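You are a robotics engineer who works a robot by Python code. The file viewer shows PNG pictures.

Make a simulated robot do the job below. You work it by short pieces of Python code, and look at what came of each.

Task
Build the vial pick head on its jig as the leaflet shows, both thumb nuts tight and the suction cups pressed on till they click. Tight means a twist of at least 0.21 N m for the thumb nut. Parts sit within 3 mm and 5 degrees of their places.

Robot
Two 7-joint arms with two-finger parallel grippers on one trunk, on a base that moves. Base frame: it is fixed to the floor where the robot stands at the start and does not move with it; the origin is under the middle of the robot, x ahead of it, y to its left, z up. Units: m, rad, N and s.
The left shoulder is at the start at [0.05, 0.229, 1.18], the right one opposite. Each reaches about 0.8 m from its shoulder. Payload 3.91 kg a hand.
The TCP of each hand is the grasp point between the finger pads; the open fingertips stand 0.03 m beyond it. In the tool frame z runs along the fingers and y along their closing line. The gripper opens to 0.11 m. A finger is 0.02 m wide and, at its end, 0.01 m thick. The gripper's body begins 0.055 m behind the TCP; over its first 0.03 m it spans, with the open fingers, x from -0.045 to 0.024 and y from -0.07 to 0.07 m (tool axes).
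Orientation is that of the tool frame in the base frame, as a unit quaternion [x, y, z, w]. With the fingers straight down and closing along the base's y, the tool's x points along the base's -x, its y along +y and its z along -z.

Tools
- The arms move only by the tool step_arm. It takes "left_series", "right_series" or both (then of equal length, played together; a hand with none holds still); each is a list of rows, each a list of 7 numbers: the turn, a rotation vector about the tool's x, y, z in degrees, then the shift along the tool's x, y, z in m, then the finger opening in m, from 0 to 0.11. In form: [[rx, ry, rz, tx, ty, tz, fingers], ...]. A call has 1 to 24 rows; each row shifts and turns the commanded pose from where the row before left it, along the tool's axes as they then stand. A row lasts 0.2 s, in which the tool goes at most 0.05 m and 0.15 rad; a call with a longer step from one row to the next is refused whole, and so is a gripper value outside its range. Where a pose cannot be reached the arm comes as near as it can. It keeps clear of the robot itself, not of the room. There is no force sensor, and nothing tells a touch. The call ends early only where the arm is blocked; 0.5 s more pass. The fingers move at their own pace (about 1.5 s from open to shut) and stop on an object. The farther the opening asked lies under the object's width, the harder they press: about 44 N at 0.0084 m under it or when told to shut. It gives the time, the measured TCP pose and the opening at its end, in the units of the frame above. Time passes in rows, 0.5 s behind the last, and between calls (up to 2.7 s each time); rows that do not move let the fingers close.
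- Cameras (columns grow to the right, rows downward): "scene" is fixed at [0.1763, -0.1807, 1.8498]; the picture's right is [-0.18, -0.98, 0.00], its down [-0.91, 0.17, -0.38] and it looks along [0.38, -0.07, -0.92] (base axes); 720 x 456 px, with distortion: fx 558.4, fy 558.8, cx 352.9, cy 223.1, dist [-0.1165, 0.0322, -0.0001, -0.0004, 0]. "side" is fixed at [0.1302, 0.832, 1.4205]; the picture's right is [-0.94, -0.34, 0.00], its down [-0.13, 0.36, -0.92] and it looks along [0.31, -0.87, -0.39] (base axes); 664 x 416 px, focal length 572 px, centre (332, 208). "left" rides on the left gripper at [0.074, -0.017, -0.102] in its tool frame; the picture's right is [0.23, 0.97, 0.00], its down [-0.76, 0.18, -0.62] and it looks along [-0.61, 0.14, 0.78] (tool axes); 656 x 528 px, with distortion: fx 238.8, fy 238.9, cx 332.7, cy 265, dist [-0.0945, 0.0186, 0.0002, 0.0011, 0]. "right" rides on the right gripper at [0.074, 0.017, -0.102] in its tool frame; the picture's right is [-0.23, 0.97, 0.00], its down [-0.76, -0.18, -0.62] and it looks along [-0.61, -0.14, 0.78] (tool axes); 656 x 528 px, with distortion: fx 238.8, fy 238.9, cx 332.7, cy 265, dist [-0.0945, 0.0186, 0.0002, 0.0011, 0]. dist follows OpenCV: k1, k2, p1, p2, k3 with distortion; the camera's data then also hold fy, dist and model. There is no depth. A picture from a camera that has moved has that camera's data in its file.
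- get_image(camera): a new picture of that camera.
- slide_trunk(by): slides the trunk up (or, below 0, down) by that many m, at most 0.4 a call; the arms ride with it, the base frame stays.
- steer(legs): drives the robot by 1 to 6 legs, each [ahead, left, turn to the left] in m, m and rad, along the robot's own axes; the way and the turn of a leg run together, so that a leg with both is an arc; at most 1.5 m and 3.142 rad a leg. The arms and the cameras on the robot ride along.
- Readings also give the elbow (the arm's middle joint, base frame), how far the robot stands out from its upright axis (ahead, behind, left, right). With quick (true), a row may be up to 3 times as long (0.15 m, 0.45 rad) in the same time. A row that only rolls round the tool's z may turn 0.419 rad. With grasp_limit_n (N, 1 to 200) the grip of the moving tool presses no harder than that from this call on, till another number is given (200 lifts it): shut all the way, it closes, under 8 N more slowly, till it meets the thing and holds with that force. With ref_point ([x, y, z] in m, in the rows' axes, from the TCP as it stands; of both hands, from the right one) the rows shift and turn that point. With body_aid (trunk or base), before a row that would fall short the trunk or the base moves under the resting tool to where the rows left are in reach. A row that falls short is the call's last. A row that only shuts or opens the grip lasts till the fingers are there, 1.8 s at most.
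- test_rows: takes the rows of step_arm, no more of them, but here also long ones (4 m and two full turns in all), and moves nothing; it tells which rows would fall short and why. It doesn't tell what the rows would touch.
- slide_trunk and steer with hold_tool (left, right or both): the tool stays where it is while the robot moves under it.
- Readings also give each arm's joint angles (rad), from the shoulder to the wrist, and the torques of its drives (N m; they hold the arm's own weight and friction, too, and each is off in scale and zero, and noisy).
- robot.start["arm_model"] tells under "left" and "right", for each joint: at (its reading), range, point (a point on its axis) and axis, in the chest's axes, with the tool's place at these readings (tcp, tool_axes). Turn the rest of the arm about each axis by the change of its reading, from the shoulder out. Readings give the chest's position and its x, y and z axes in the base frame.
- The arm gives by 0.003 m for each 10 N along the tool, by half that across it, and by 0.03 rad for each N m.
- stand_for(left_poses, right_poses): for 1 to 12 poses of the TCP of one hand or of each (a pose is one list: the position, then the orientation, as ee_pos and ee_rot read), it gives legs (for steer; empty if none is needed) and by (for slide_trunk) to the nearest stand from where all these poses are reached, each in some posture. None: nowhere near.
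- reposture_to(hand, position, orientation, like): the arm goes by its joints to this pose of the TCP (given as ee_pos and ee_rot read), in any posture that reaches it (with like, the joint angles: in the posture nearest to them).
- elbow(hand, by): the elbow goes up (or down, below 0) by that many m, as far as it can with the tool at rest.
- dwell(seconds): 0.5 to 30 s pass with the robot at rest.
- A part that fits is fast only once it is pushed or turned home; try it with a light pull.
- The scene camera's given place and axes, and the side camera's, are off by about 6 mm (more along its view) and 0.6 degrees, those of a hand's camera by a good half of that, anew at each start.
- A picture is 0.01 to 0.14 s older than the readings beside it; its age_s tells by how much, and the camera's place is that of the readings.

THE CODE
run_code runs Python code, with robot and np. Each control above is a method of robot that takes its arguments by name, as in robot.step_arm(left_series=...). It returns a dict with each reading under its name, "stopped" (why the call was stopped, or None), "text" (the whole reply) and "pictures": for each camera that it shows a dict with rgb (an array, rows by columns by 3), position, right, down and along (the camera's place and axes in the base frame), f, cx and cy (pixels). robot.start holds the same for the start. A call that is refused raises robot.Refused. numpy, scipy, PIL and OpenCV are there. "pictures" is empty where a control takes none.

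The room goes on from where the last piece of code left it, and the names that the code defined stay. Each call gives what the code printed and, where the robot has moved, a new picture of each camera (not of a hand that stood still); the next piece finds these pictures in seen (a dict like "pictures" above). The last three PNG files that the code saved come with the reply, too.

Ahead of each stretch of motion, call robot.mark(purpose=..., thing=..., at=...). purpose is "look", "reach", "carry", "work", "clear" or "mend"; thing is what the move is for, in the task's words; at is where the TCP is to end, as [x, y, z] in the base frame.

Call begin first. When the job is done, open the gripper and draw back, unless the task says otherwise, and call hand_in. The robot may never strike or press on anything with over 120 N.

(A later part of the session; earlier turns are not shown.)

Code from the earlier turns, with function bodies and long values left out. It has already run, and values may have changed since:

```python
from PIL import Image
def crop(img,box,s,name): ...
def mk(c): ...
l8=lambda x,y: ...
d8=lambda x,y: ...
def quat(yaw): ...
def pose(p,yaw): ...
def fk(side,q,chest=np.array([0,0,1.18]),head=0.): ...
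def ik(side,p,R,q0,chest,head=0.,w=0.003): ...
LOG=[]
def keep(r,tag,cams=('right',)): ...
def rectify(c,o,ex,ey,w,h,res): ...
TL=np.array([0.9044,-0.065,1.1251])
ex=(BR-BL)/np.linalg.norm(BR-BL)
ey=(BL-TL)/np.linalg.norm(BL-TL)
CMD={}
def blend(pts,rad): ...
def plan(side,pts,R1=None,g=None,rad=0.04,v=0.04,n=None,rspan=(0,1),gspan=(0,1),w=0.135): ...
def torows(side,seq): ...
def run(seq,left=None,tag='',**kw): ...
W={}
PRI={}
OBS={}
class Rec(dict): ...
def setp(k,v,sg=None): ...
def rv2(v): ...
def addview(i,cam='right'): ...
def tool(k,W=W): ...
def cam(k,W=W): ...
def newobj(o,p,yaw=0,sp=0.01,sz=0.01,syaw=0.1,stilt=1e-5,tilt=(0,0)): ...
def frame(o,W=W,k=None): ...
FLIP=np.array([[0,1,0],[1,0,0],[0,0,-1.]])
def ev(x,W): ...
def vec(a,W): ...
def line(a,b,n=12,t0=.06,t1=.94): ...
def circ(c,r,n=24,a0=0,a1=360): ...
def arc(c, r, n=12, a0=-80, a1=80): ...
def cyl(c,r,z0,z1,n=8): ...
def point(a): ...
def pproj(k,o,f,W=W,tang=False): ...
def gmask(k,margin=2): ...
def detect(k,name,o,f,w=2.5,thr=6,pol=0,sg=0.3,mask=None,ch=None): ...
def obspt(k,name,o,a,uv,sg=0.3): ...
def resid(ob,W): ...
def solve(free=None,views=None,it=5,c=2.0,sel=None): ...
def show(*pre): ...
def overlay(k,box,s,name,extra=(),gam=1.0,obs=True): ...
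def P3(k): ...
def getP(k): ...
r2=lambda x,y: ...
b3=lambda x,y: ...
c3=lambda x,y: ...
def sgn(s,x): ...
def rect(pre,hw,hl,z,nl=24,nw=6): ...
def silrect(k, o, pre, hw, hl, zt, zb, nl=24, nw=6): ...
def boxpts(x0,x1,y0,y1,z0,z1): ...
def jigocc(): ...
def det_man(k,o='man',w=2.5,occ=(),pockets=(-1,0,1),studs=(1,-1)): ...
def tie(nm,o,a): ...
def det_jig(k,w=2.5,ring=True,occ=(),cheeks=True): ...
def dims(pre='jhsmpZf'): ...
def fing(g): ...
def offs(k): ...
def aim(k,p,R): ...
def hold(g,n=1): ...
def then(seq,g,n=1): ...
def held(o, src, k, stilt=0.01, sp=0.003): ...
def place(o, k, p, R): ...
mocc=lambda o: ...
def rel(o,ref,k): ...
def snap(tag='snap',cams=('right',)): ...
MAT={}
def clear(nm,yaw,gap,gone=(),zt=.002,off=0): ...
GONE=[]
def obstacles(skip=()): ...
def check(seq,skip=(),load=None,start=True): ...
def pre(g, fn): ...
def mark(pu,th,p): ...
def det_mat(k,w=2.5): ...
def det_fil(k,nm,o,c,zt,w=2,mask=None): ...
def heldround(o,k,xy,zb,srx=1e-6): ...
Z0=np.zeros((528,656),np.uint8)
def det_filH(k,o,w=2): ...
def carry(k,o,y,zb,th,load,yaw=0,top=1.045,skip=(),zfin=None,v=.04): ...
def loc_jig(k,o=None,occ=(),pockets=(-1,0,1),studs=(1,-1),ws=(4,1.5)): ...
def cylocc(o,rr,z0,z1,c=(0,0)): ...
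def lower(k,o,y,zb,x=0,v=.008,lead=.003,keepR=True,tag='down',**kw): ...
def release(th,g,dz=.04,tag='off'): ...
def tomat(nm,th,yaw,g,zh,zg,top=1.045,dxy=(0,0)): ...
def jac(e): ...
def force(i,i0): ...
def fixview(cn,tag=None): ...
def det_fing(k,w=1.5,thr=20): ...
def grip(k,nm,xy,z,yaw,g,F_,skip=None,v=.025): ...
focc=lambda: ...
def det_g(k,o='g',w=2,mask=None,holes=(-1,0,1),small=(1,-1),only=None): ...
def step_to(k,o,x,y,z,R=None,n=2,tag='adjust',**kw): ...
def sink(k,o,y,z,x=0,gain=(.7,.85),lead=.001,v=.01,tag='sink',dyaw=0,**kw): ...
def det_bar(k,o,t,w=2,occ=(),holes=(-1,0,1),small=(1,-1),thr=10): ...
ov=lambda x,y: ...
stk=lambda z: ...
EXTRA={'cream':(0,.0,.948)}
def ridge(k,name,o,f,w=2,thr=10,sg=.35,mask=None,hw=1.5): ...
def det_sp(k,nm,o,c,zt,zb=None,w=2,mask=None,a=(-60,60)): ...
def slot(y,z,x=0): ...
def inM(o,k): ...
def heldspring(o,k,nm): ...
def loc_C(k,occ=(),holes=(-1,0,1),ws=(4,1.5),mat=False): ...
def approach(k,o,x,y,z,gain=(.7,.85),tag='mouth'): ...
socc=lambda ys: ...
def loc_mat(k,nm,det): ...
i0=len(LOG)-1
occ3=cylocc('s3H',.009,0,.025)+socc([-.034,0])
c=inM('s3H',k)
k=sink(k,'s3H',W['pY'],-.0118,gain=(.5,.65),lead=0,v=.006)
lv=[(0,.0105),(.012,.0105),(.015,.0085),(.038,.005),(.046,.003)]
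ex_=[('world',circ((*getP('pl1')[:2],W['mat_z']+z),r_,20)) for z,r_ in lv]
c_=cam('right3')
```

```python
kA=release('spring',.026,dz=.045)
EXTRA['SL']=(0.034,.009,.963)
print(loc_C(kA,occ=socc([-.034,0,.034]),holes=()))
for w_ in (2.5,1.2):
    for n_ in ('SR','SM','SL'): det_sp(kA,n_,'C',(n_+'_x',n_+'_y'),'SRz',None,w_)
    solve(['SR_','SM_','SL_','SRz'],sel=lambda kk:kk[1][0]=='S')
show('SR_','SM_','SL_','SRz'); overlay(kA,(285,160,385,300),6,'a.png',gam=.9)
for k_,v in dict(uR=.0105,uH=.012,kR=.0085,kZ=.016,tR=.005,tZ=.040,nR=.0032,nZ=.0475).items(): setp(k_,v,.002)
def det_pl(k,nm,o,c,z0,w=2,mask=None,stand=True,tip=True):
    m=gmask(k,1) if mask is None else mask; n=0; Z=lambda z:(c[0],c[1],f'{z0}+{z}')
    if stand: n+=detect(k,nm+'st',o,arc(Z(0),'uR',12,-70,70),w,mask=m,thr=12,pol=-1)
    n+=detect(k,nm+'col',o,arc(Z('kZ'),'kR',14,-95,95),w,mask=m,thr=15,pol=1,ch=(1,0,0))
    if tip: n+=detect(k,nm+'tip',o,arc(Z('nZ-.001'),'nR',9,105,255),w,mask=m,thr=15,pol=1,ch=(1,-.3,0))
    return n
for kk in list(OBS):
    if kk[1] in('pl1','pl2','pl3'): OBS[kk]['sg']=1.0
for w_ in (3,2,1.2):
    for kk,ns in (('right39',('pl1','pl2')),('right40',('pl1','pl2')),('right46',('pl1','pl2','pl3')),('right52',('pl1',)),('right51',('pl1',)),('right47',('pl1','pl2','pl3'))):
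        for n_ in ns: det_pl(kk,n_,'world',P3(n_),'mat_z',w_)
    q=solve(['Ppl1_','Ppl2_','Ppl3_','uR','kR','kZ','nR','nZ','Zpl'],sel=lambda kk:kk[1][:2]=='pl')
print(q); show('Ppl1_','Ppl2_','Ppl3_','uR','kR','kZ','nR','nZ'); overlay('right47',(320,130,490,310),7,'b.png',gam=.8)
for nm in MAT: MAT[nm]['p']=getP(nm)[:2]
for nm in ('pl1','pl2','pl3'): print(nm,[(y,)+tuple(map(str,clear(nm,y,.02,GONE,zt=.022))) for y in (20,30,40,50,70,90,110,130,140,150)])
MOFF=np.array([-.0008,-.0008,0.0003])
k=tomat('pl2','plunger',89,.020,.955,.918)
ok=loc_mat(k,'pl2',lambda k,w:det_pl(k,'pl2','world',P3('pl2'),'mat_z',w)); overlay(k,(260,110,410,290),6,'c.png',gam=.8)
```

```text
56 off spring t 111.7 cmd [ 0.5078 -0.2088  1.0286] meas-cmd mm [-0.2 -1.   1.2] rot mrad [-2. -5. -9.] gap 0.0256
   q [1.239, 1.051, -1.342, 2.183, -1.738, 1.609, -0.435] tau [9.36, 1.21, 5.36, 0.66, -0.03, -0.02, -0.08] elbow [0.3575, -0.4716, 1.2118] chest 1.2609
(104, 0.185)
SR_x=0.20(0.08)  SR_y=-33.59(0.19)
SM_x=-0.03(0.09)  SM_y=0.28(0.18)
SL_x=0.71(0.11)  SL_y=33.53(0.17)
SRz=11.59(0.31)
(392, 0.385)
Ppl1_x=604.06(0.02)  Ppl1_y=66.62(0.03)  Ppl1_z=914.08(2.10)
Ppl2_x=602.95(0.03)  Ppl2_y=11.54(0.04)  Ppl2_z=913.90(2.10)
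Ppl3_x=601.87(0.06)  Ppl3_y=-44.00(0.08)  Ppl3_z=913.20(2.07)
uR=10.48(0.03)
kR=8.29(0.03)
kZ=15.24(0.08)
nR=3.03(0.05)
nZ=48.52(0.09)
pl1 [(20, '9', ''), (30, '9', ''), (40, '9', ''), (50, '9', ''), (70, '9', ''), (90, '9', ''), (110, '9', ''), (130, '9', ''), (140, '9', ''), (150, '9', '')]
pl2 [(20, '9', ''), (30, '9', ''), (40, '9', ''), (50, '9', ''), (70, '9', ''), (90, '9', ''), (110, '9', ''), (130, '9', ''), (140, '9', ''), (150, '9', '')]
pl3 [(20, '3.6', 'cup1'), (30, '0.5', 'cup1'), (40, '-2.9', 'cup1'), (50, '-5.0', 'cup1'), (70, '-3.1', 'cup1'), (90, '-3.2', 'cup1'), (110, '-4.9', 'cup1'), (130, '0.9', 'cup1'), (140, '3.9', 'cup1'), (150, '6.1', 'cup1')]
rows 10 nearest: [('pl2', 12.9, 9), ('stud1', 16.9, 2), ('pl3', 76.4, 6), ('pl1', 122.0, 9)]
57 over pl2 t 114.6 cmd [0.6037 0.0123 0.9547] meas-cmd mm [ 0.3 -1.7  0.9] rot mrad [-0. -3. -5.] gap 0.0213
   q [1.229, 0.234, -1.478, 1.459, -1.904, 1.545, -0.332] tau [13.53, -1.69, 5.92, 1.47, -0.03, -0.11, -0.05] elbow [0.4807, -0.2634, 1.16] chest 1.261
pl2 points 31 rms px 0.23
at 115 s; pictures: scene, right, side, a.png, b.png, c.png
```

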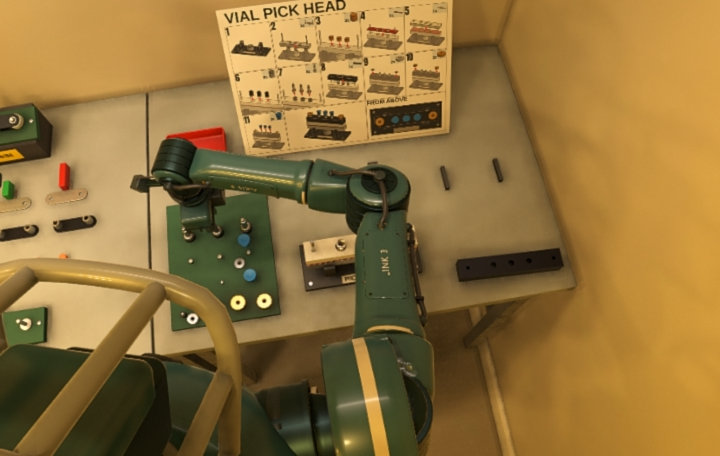

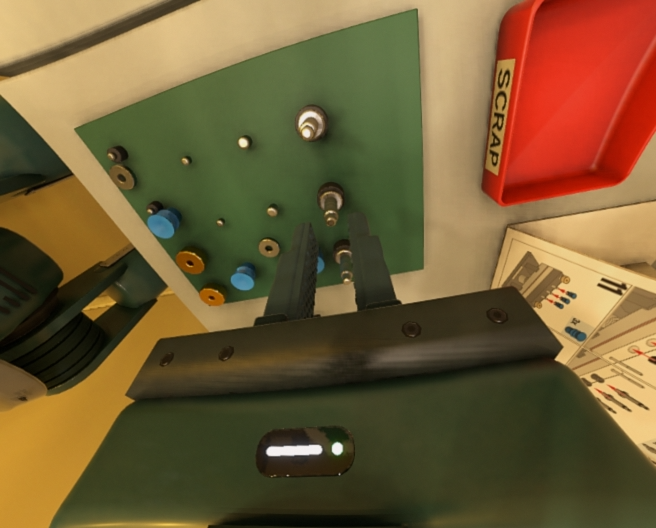

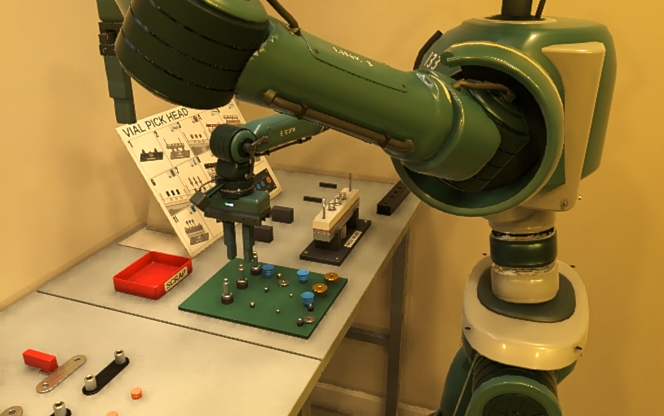

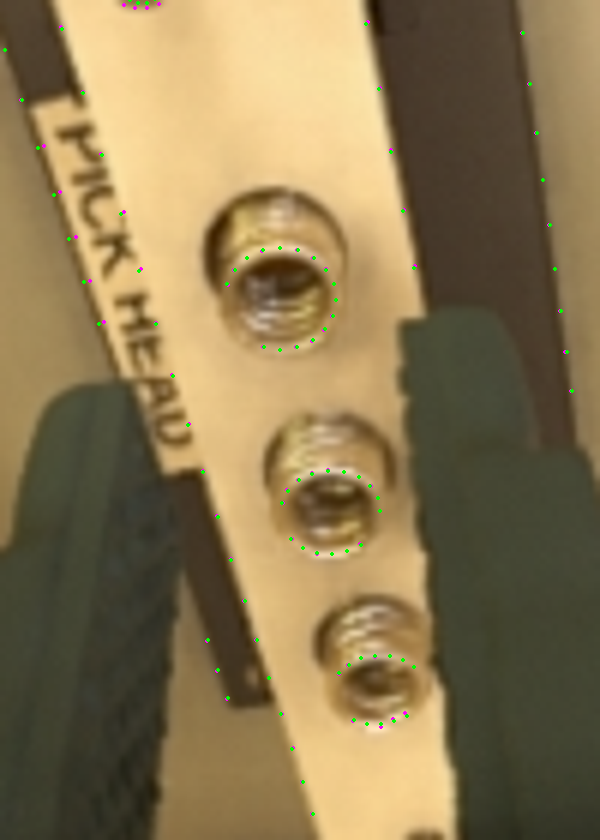

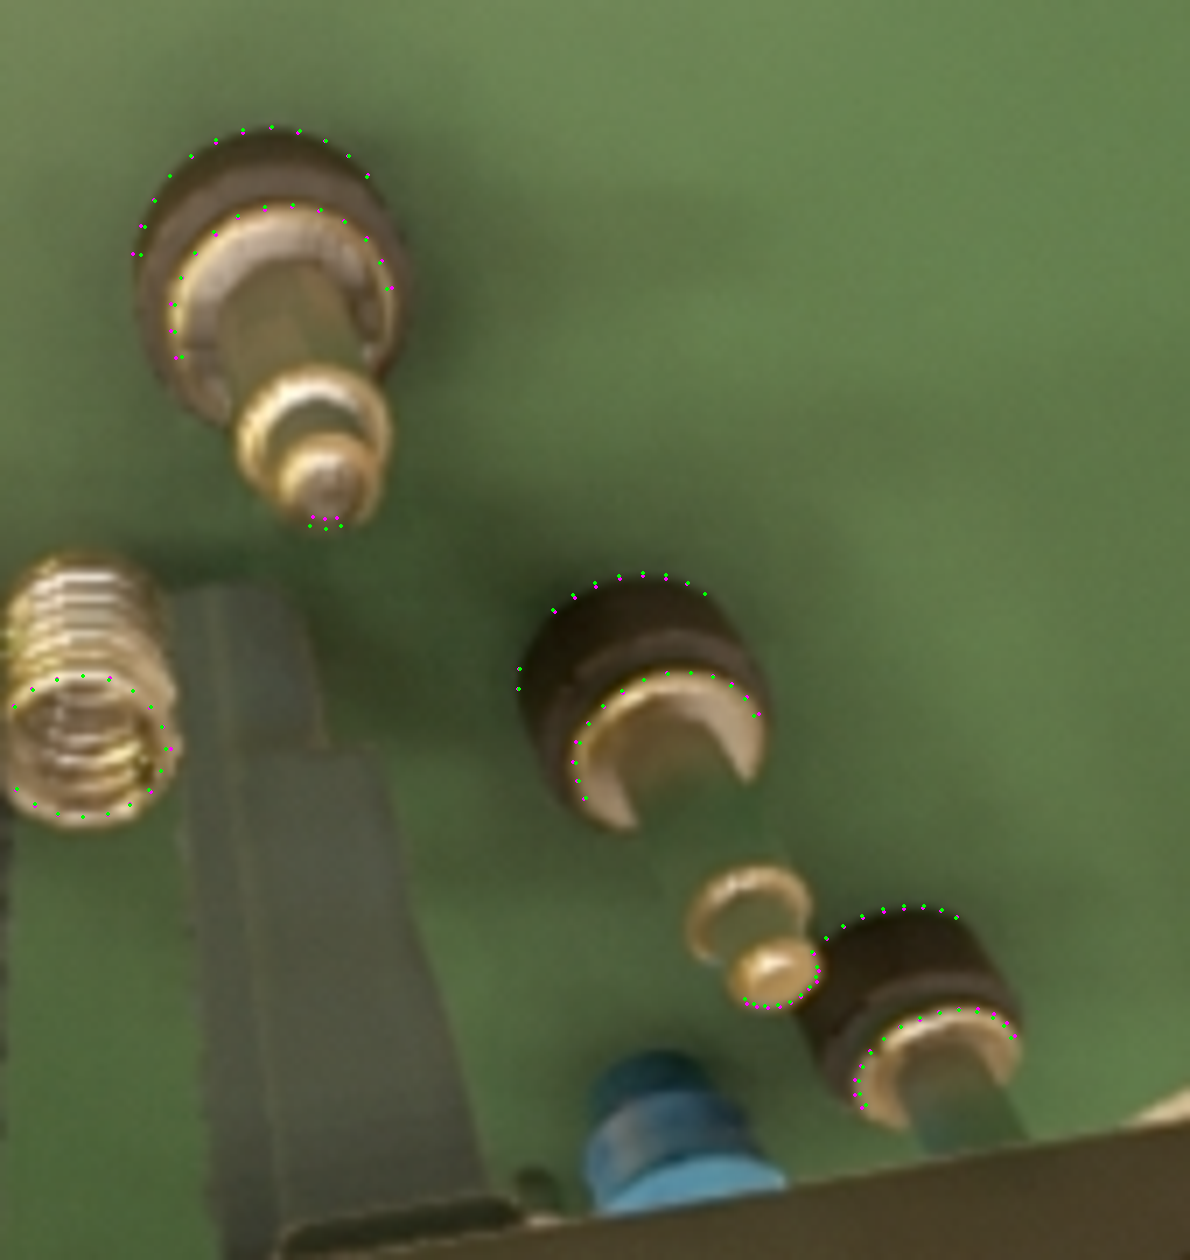

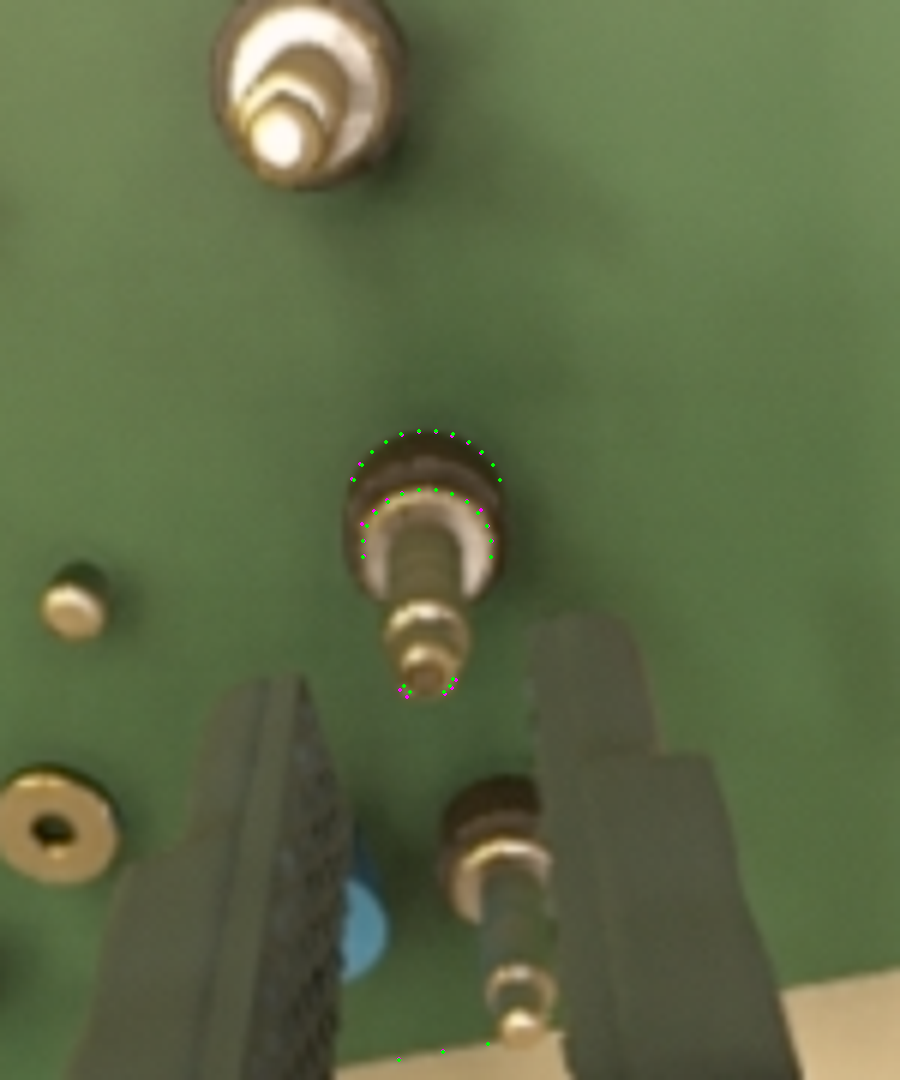

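```python
def handrel(k,X):
    p,R=tool(k); return (R@FLIP).T@(np.array(X)-p)
def descend(k,nm,xy,z,gain=.7,tag='round',n=3,skip=None):
    p,R=tool(k); d=np.r_[(np.array(xy)-p[:2])*gain,z-p[2]]; p0=CMD['right'][0]; print('shift mm',(d*1e3).round(2))
    seq=plan('right',[p0+d*[1,1,.4],p0+d],n=n,rad=.005)
    if check(seq,skip=skip or [nm])<.002: print('NOT RUN'); return None
    run(seq,tag=tag+' '+nm); return addview(len(LOG)-1)
def locm(k,ws=(3,1.5)):
    for w_ in ws: det_mat(k,w_); q=solve([k+'_'],[k],sel=lambda kk:kk[1][0]=='a')
    return q
def close(g,F_,tag):
    run(hold(g),tag=tag,grasp_limit_n=F_); return addview(len(LOG)-1)
k=descend(k,'pl2',getP('pl2')[:2],W['mat_z']+.0525); locm(k); h=handrel(k,np.r_[getP('pl2')[:2],W['mat_z']]); print(h*1e3)
if abs(h[0])<.0009:
    k=close(0,15,'grip pl2'); locm(k); print(handrel(k,np.r_[getP('pl2')[:2],W['mat_z']])*1e3); force(len(LOG)-1,len(LOG)-2)
det_pl(k,'pl2','world',P3('pl2'),'mat_z',2,mask=Z0); overlay(k,(295,185,375,285),10,'a.png',gam=.7)
```

```text
shift mm [ -0.33   0.54 -36.11]
rows 3 nearest: [('cup1', 30.5, 2), ('pl1', 39.8, 2), ('pl3', 61.3, 2)]
58 round pl2 t 116.0 cmd [0.6034 0.0129 0.9186] meas-cmd mm [ 0.1 -1.8  1.2] rot mrad [-0. -3. -5.] gap 0.0243
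   q [1.176, 0.22, -1.513, 1.405, -1.946, 1.478, -0.353] tau [13.78, -1.24, 5.88, 1.8, -0.03, -0.07, -0.04] elbow [0.4785, -0.2584, 1.1444] chest 1.261
[ -0.3533   0.8094 -51.8916]
59 grip pl2 t 117.2 cmd [0.6034 0.0129 0.9186] meas-cmd mm [ 0.2 -1.8  1.2] rot mrad [-0. -3. -5.] gap 0.0085
   q [1.176, 0.22, -1.513, 1.405, -1.948, 1.478, -0.353] tau [13.72, -1.18, 5.77, 1.95, 0.01, -0.06, -0.01] elbow [0.4785, -0.2584, 1.1444] chest 1.261
[ -0.455    0.8488 -51.949 ]
force on tool N [ 0.2 -0.   0.1] rest [ 0.05  0.11 -0.06  0.1  -0.   -0.    0.03] dtau7 0.03
at 117 s; pictures: scene, right, side, a.png
```

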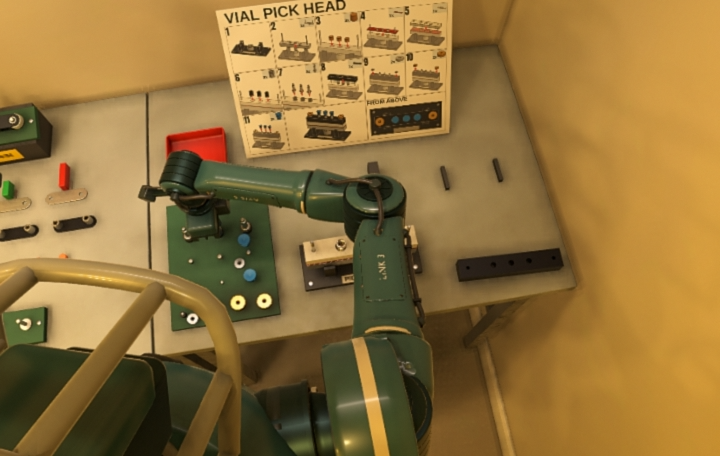

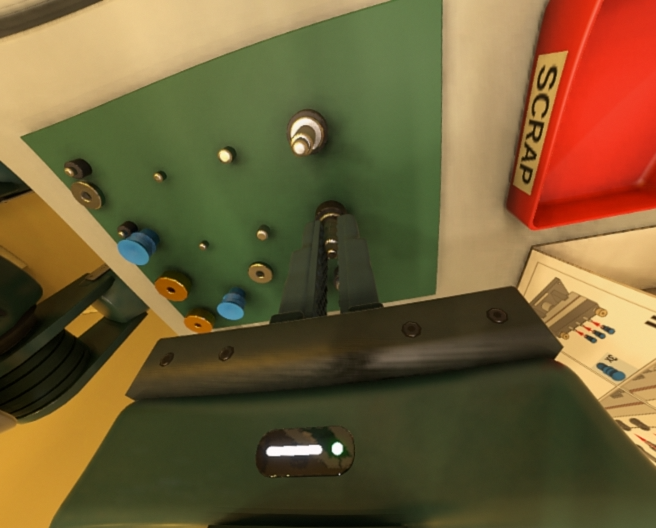

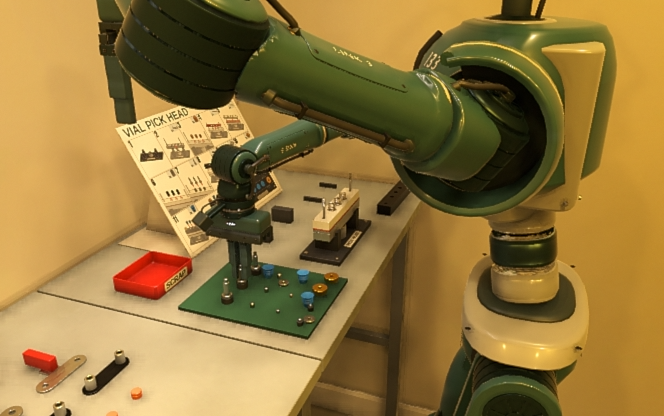

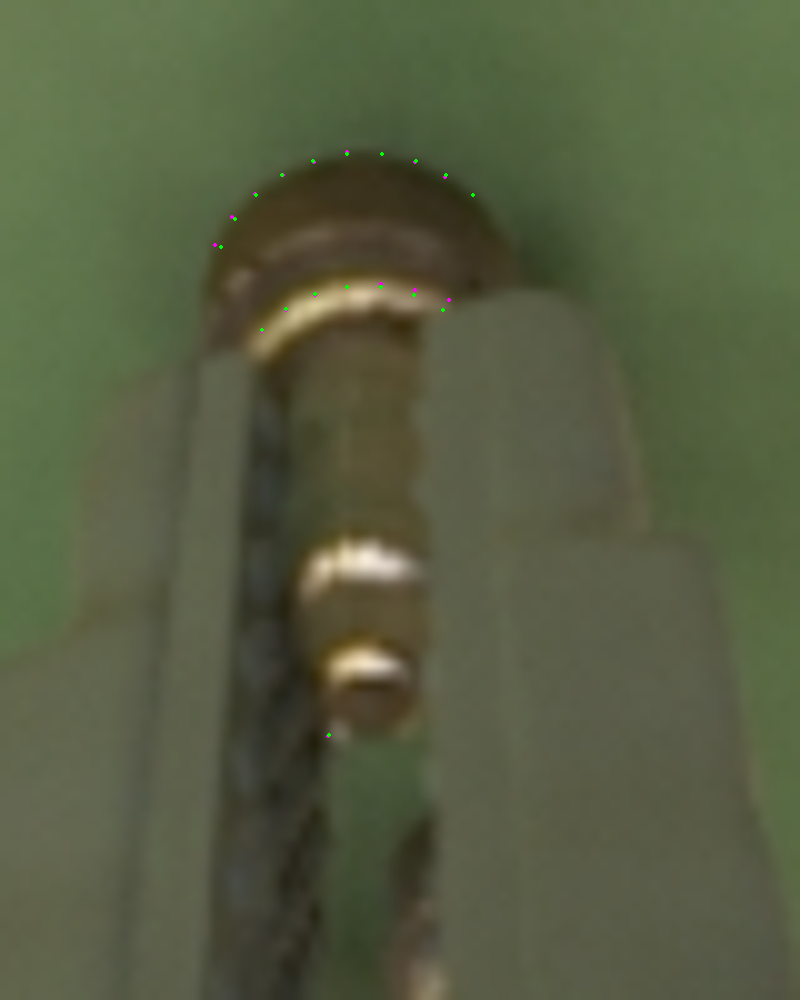

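```python
_plan=plan
def plan(side,pts,R1=None,g=None,gspan=(0,1),**kw):
    sq=_plan(side,pts,R1,None,**kw); g0=CMD[side][2]
    if g is None: return sq
    j=int(round(gspan[0]*len(sq)))
    return [(p,R,g if i>=j else g0) for i,(p,R,_) in enumerate(sq)]
for kk in list(OBS):
    if kk[0]==k and kk[1][:2]=='pl': OBS.pop(kk)
def det_plH(k,o,w=1.5):
    return detect(k,'hcol',o,arc((0,0,'kZ'),'kR',9,-42,30),w,mask=Z0,thr=12,pol=1,ch=(1,0,0))
def heldpl(o,k,nm):
    heldround(o,k,getP(nm)[:2],W['mat_z']); PRI[o+'_y']=(W[o+'_y'],.0003); PRI[o+'_x']=(0.,.0002)
    det_plH(k,o); solve([o+'_'],[k]); show(o+'_'); GONE.append(nm)
heldpl('p2H',k,'pl2')
JOFF=(np.array([-0.0019,-0.0016,-0.0003]),rv2([0,-.002,-.003]))
EXTRA.pop('cream')
k=carry(k,'p2H',W['SR_y'],.0160,'plunger',(.0085,.0085,.050),zfin=.0005,top=1.075,skip=['pl2stand']); i0=len(LOG)-1
plocc=lambda o:cylocc(o,.009,0,.017)
print(loc_C(k,occ=plocc('p2H')+socc([-.034,0,.034]),holes=()))
def det_springs(k,ns,w=1.5):
    for n_ in ns: det_sp(k,n_,'C',(n_+'_x',n_+'_y'),'SRz',None,w)
det_springs(k,('SM','SL')); print(solve([k+'_'],[k])); print(inM('p2H',k)*1e3); print(solve(['SR_','SM_','SL_','SRz'],sel=lambda kk:kk[1][0]=='S')); show('SR_','SM_','SL_','SRz')
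det_plH(k,'p2H'); print(resid(OBS[(k,'hcol')],W).round(1))
ex_=[('p2H',arc((0,0,z),.005,7,-60,60)) for z in (.002,)]+[('p2H',arc((0,0,.012),'kR',9,-60,60)),('C',circ(('SR_x','SR_y','SRz'),'spM',16))]
overlay(k,(295,175,375,275),10,'a.png',ex_,gam=.7)
crop(robot.get_image(camera='side')['pictures']['side']['rgb'],(310,160,375,240),12,'b.png')
```

```text
seat before closing mm [ -0.45   0.85 -51.95]
p2H_x=0.12(0.15)  p2H_y=0.90(0.12)  p2H_z=-51.97(0.19)
rows 15 nearest: [('SR', 4.5, 14), ('cup1', 33.7, 0), ('pl1stand', 34.8, 0), ('stud-1', 36.9, 13)]
60 plunger hover t 120.6 cmd [ 0.5055 -0.2792  1.0175] meas-cmd mm [-2.4 -1.5 -0. ] rot mrad [ 2. -3. -1.] gap 0.0085
   q [1.15, 1.265, -1.292, 2.164, -1.742, 1.536, -0.67] tau [7.39, 3.3, 5.44, 0.99, -0.1, -0.14, -0.01] elbow [0.2939, -0.5008, 1.2192] chest 1.261
(89, 0.193)
(129, 0.193)
[ -0.8716 -34.018   16.0112]
(135, 0.133)
SR_x=0.20(0.07)  SR_y=-33.59(0.12)
SM_x=-0.08(0.06)  SM_y=0.32(0.08)
SL_x=0.75(0.05)  SL_y=33.51(0.05)
SRz=11.58(0.17)
[-0.7 -0.6 -0.4 -0.3 -0.2]
at 121 s; pictures: scene, right, side, a.png, b.png
```

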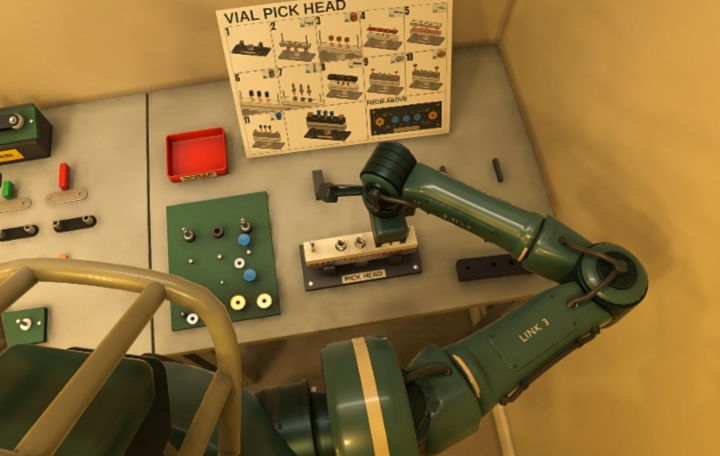

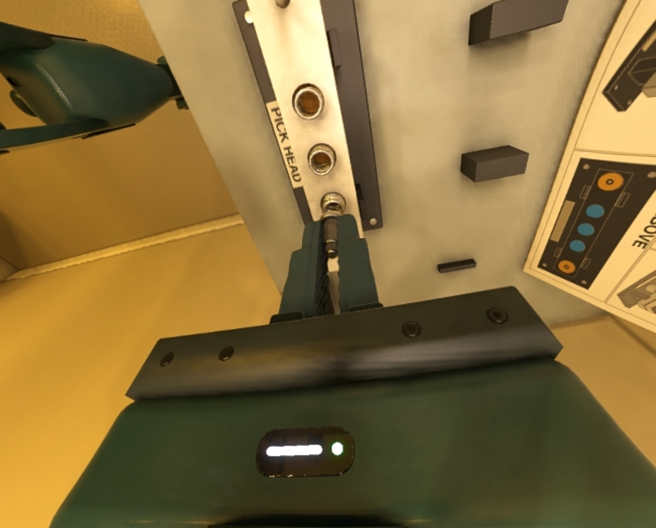

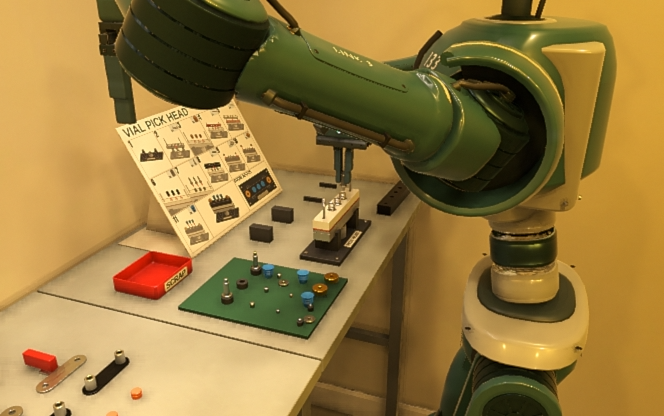

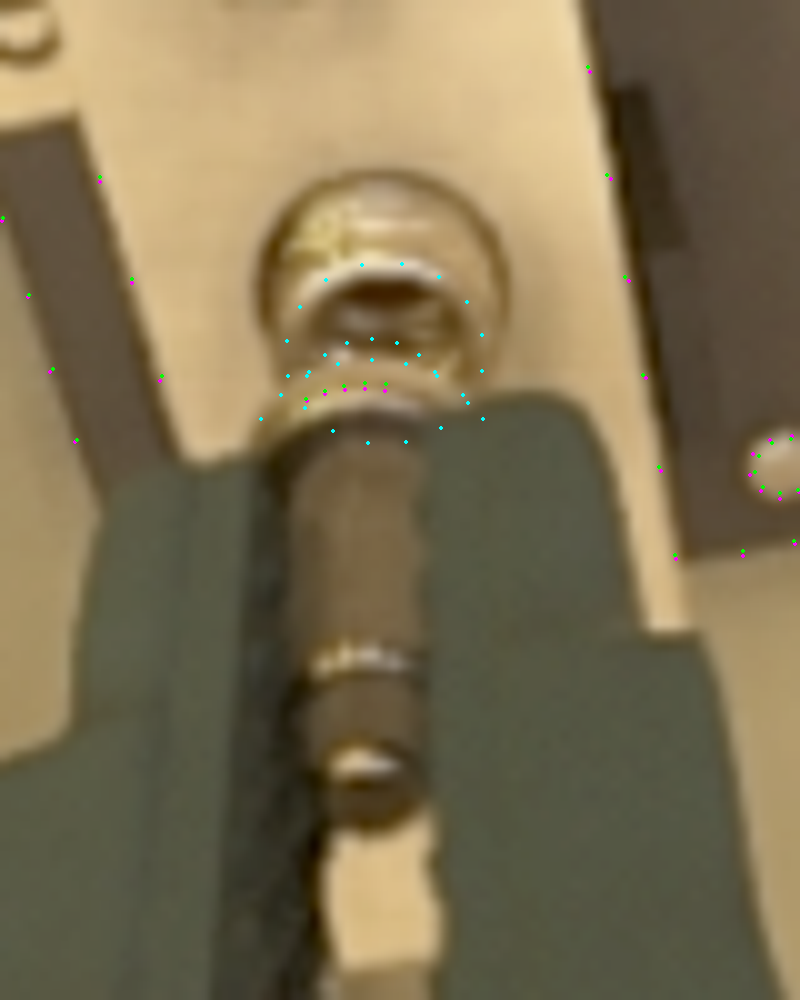

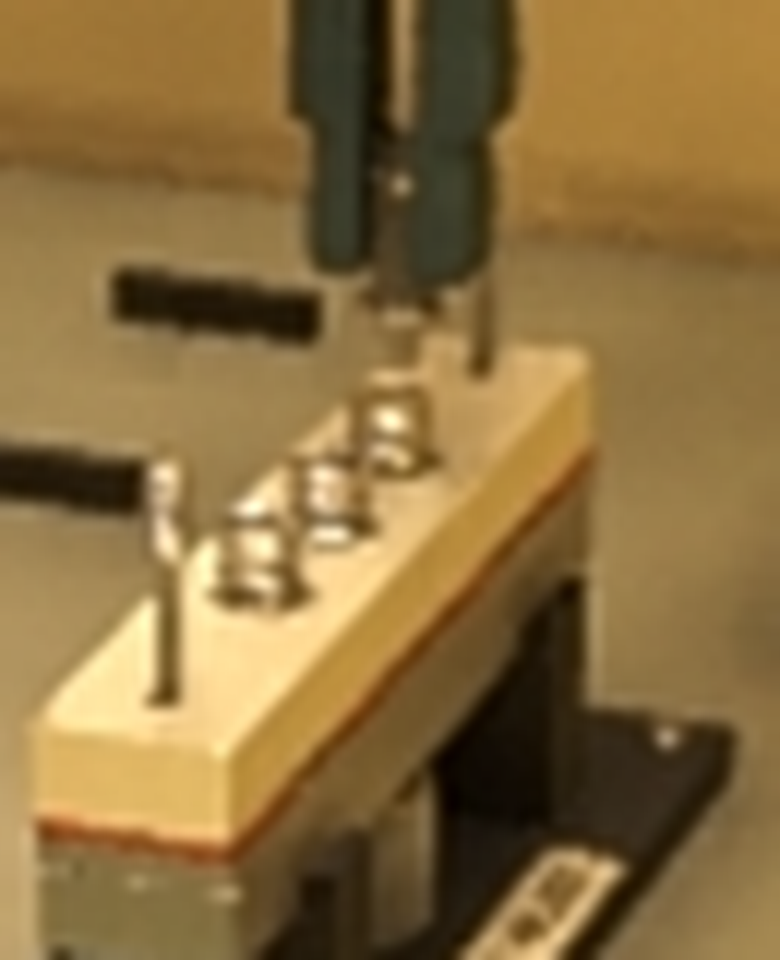

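```python
def locP(k,o,ns,placed=()):
    occ=plocc(o)+socc([-.034,0,.034])+sum([cylocc('C',.009,0,.016,(0,y))+cylocc('C',.0055,0,.05,(0,y)) for y in placed],[])
    loc_C(k,occ=occ,holes=()); det_springs(k,ns); solve([k+'_'],[k],sel=lambda kk:kk[1][0]!='h'); c=inM(o,k); print(o,(c*1e3).round(2)); return c
tx,ty=.0001,-.0338
k=approach(k,'p2H',tx,ty,.0120,gain=(.65,.7)); c=locP(k,'p2H',('SM','SL'))
if np.hypot(c[0]-tx,c[1]-ty)<.0008:
    k=sink(k,'p2H',ty,.0000,x=tx,gain=(.5,.5),lead=.0005,v=.005); c=locP(k,'p2H',('SM','SL')); force(len(LOG)-1,i0)
overlay(k,(295,175,375,275),8,'a.png',gam=.7)
crop(robot.get_image(camera='side')['pictures']['side']['rgb'],(310,160,375,240),10,'b.png')
```

```text
shift mm [ 0.63  0.14 -4.01]
61 mouth t 121.3 cmd [ 0.5061 -0.279   1.0135] meas-cmd mm [-1.1 -1.5  1. ] rot mrad [ 2. -3. -1.] gap 0.0085
   q [1.145, 1.258, -1.295, 2.159, -1.751, 1.529, -0.668] tau [7.56, 2.48, 5.54, 0.7, -0.08, -0.12, -0.01] elbow [0.3008, -0.5011, 1.2183] chest 1.261
p2H [  0.5  -33.32  12.7 ]
shift mm [ -0.18  -0.24 -12.7 ]
62 sink t 122.6 cmd [ 0.5059 -0.2793  1.0008] meas-cmd mm [-2.3 -2.5  1.8] rot mrad [ 2. -3. -1.] gap 0.0085
   q [1.121, 1.251, -1.309, 2.149, -1.778, 1.504, -0.668] tau [6.79, 3.25, 4.86, 1.16, -0.02, -0.31, -0.06] elbow [0.298, -0.5023, 1.2164] chest 1.261
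p2H [  0.38 -33.01   0.55]
force on tool N [-0.2 -0.9  2.1] rest [ 0.02  0.38 -0.06  0.12 -0.   -0.02 -0.05] dtau7 -0.05
at 123 s; pictures: scene, right, side, a.png, b.png
```

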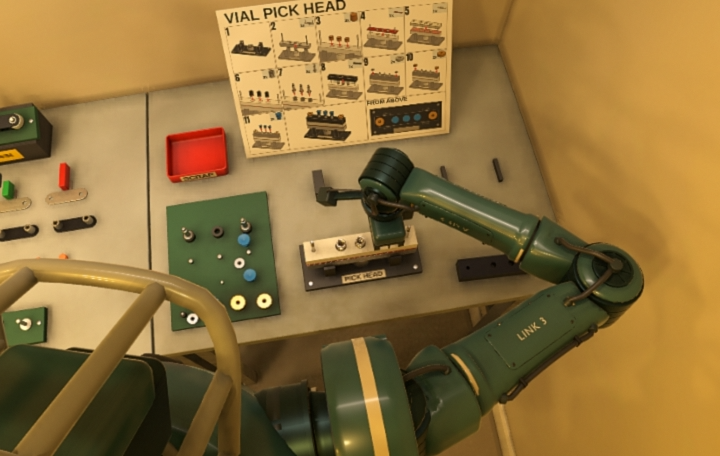

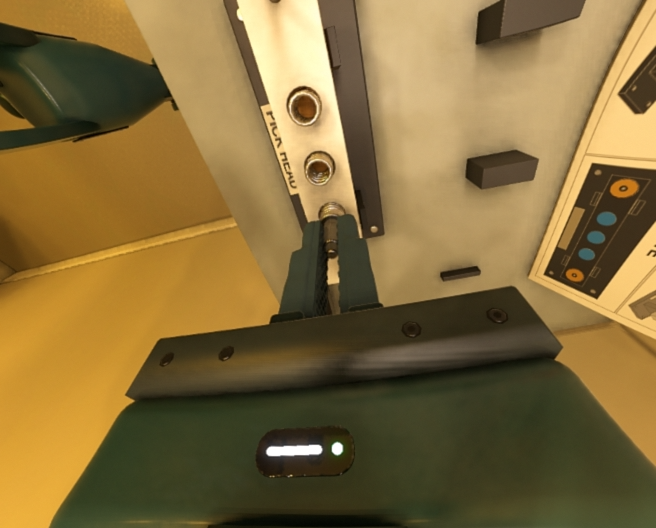

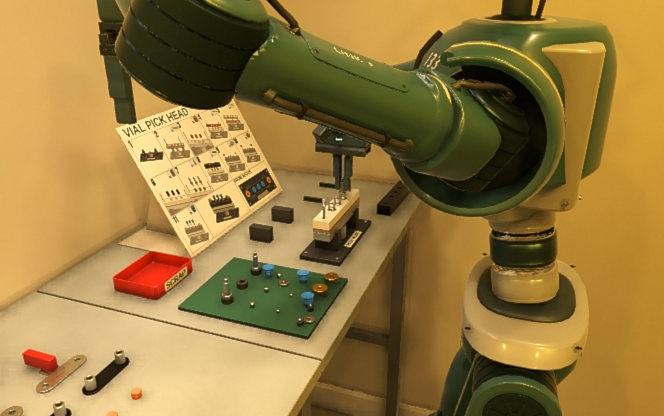

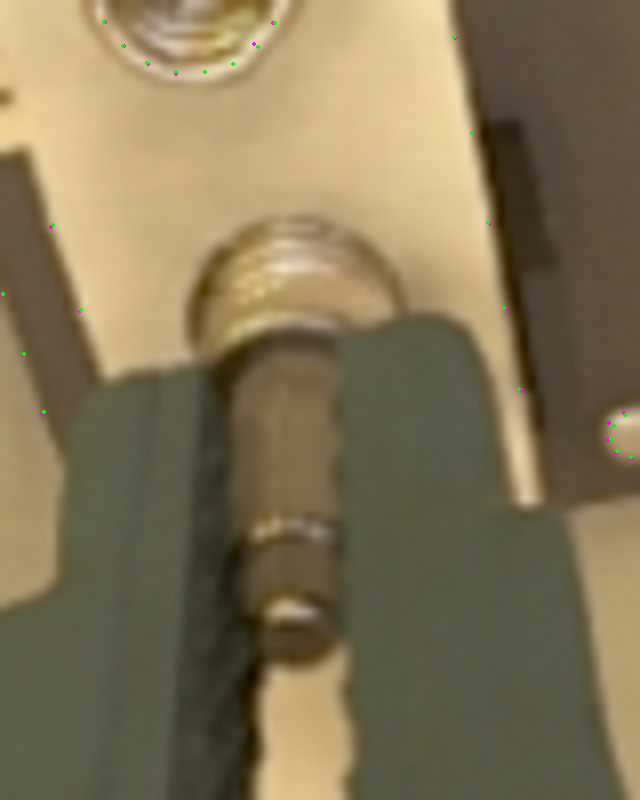

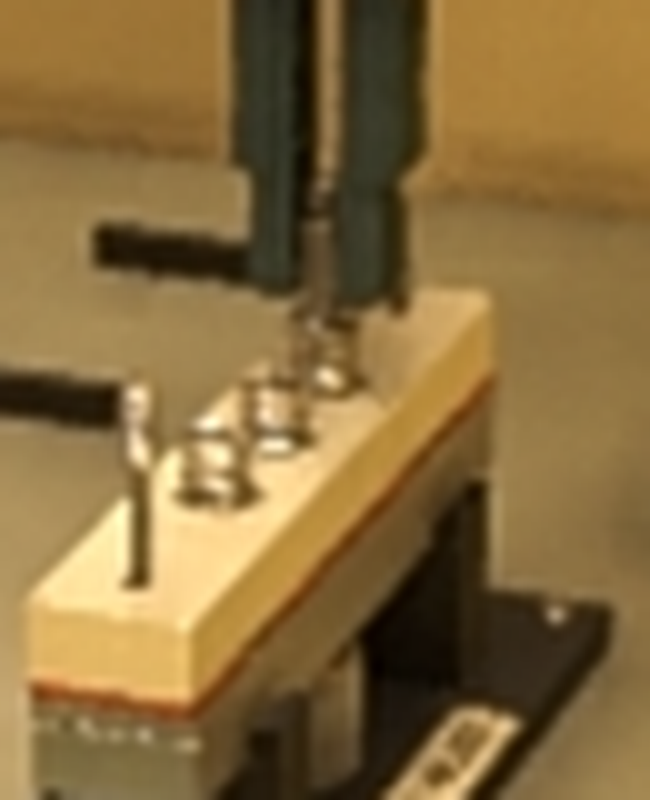

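```python
kA=release('plunger',.021,dz=.045)
EXTRA['PR']=(-.034,.006,.999)
for n_,y in (('PR',-.034),('PM',0),('PL',.034)): setp(n_+'_x',0,.0015); setp(n_+'_y',y,.0015)
setp('PRz',.0005,.001)
pocc=lambda ys:sum([cylocc('C',.009,0,.016,(0,y))+cylocc('C',.0055,0,.05,(0,y)) for y in ys],[])
print(loc_C(kA,occ=pocc([-.034])+socc([0,.034]),holes=())); det_springs(kA,('SM','SL')); solve([kA+'_'],[kA])
ex_=[('C',arc((W['PR_x'],W['PR_y'],'PRz+kZ'),'kR',12,-95,95)),('C',circ((W['PR_x'],W['PR_y'],'PRz+nZ-.001'),'nR',10)),('C',arc((W['PR_x'],W['PR_y'],'PRz+.040'),.005,8))]
overlay(kA,(295,160,375,260),9,'a.png',ex_,gam=.8)
k=tomat('pl1','plunger',89,.021,.955,.918,top=1.05)
ok=loc_mat(k,'pl1',lambda k,w:det_pl(k,'pl1','world',P3('pl1'),'mat_z',w)); overlay(k,(280,150,390,270),6,'b.png',gam=.8)
```

```text
63 off plunger t 123.9 cmd [ 0.5059 -0.2793  1.0458] meas-cmd mm [-2.3  1.4 -0.4] rot mrad [ 2. -3. -1.] gap 0.0206
   q [1.196, 1.26, -1.241, 2.175, -1.681, 1.607, -0.66] tau [8.03, 2.92, 5.85, 0.33, 0.08, 0.05, -0.06] elbow [0.3031, -0.5006, 1.2259] chest 1.2609
(107, 0.228)
rows 13 nearest: [('pl1', 13.1, 12), ('PR', 17.6, 0), ('stud1', 22.5, 3), ('pl3', 92.7, 8)]
64 over pl1 t 127.1 cmd [0.6049 0.0674 0.9547] meas-cmd mm [-0.6 -0.1  1.2] rot mrad [-0. -3. -5.] gap 0.0206
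   q [1.246, 0.061, -1.487, 1.304, -1.902, 1.545, -0.312] tau [13.9, -2.1, 6.06, 1.55, 0.05, 0.05, 0.0] elbow [0.4891, -0.2113, 1.1604] chest 1.2575
pl1 points 35 rms px 0.31
at 127 s; pictures: scene, right, side, a.png, b.png
```

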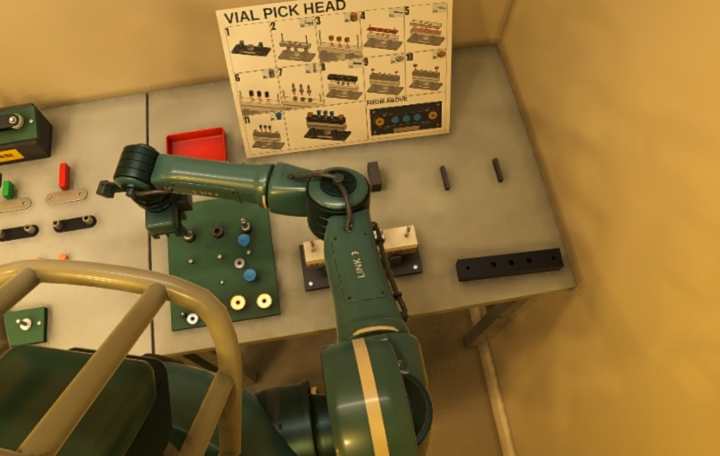

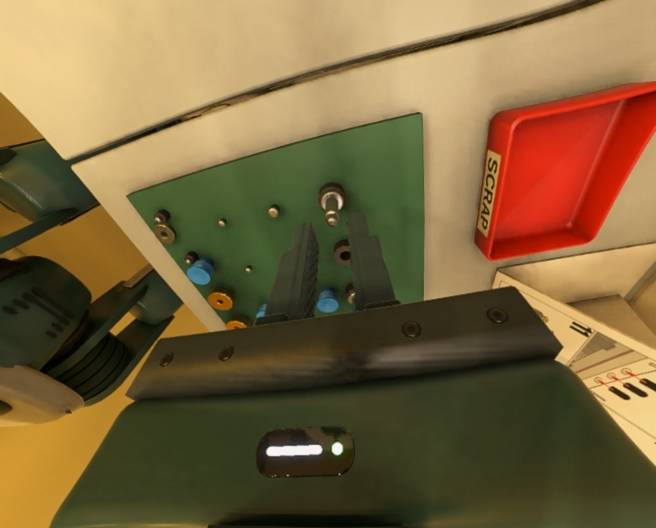

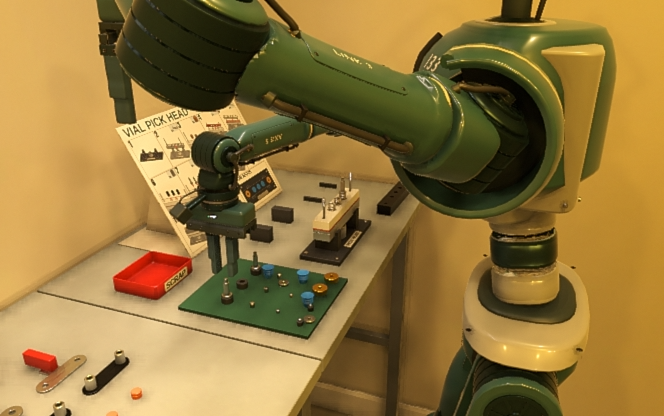

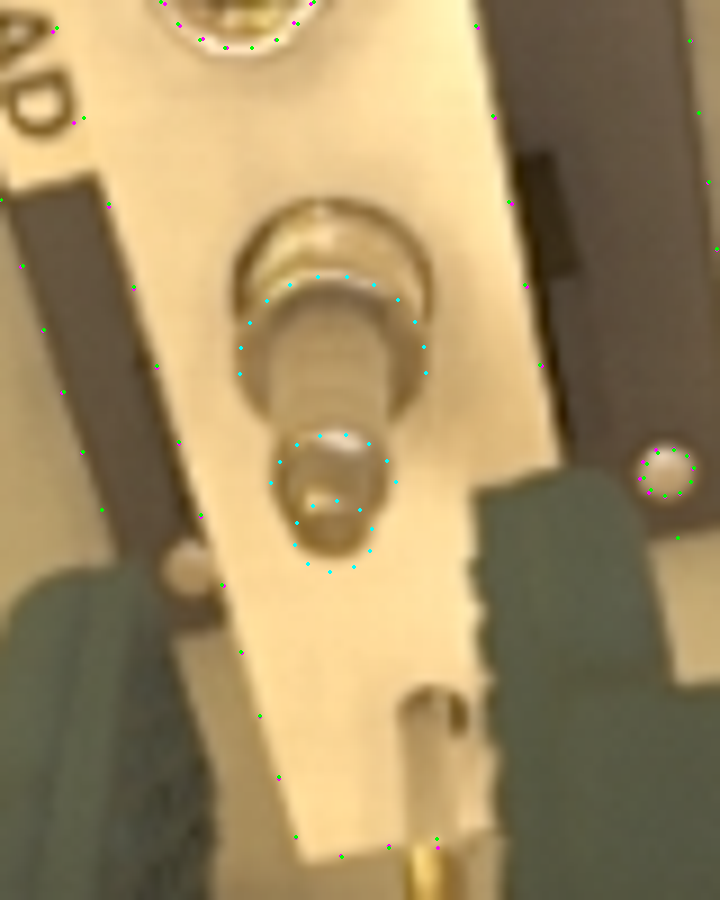

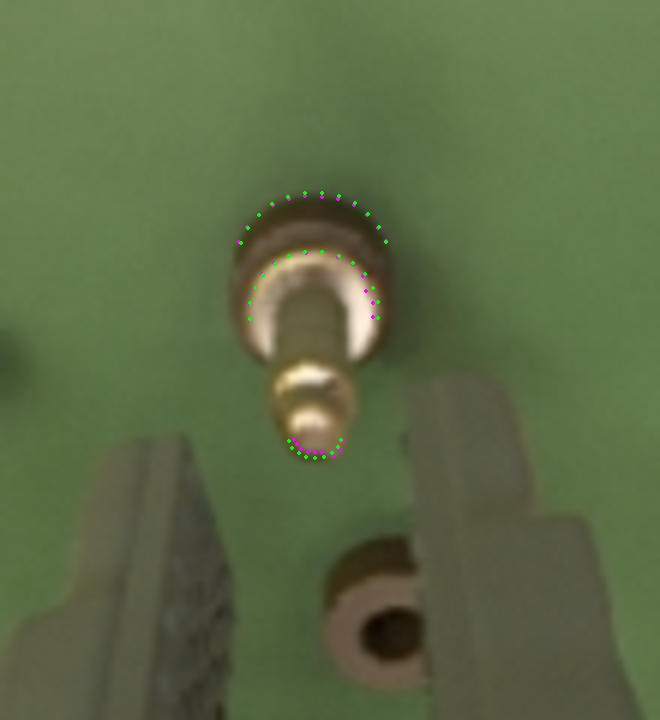

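```python
def take_pl(k,nm,o,zg=.0525):
    k=descend(k,nm,getP(nm)[:2],W['mat_z']+zg); locm(k); h=handrel(k,np.r_[getP(nm)[:2],W['mat_z']]); print(h*1e3)
    if abs(h[0])>.001: return k,False
    k=close(0,15,'grip '+nm); locm(k); heldpl(o,k,nm); overlay(k,(295,185,375,285),6,'a.png',gam=.7)
    return k,.007<LOG[-1]['r']['right_finger_gap']<.011
k,ok=take_pl(k,'pl1','p1H')
if ok:
    JOFF=(np.array([-0.0017,-0.0009,0.]),rv2([0,-.002,-.003]))
    k=carry(k,'p1H',0,.0150,'plunger',(.0085,.0085,.050),zfin=.0005,top=1.075,skip=['pl1stand','SM']); i0=len(LOG)-1
    c=locP(k,'p1H',('SL',),placed=(-.034,)); overlay(k,(295,175,375,285),8,'b.png',[('C',circ(('SM_x','SM_y','SRz'),'spM',16))],gam=.7)
```

```text
shift mm [  0.15   0.06 -36.68]
rows 3 nearest: [('ballA', 28.5, 2), ('pl3', 86.5, 2)]
65 round pl1 t 128.2 cmd [0.605  0.0675 0.918 ] meas-cmd mm [-0.8 -1.8  1.5] rot mrad [-0. -3. -5.] gap 0.0206
   q [1.192, 0.047, -1.525, 1.248, -1.939, 1.477, -0.337] tau [14.19, -2.39, 5.59, 1.47, -0.05, -0.14, -0.09] elbow [0.4838, -0.2052, 1.1439] chest 1.2575
[  0.5301   0.3752 -52.249 ]
66 grip pl1 t 129.3 cmd [0.605  0.0675 0.918 ] meas-cmd mm [-0.3 -1.7  1.3] rot mrad [-0. -3. -5.] gap 0.0088
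   q [1.192, 0.047, -1.525, 1.246, -1.939, 1.475, -0.337] tau [13.86, -2.03, 5.68, 1.76, 0.02, -0.08, -0.07] elbow [0.4838, -0.2052, 1.1439] chest 1.2575
seat before closing mm [ -0.17   0.36 -52.04]
p1H_x=-0.02(0.15)  p1H_y=0.14(0.12)  p1H_z=-51.98(0.19)
rows 15 nearest: [('SL', 15.7, 14), ('PR', 18.6, 14), ('pl2stand', 36.9, 0), ('stud1', 38.7, 10)]
67 plunger hover t 132.7 cmd [ 0.5059 -0.2456  1.0162] meas-cmd mm [-2.5 -0.6 -0.3] rot mrad [-1.  1.  0.] gap 0.0087
   q [1.166, 1.161, -1.295, 2.182, -1.754, 1.583, -0.559] tau [8.5, 2.94, 5.72, 1.05, 0.01, -0.08, -0.03] elbow [0.3257, -0.4877, 1.2096] chest 1.2575
p1H [-0.81 -0.42 15.8 ]
at 133 s; pictures: scene, right, side, a.png, b.png
```

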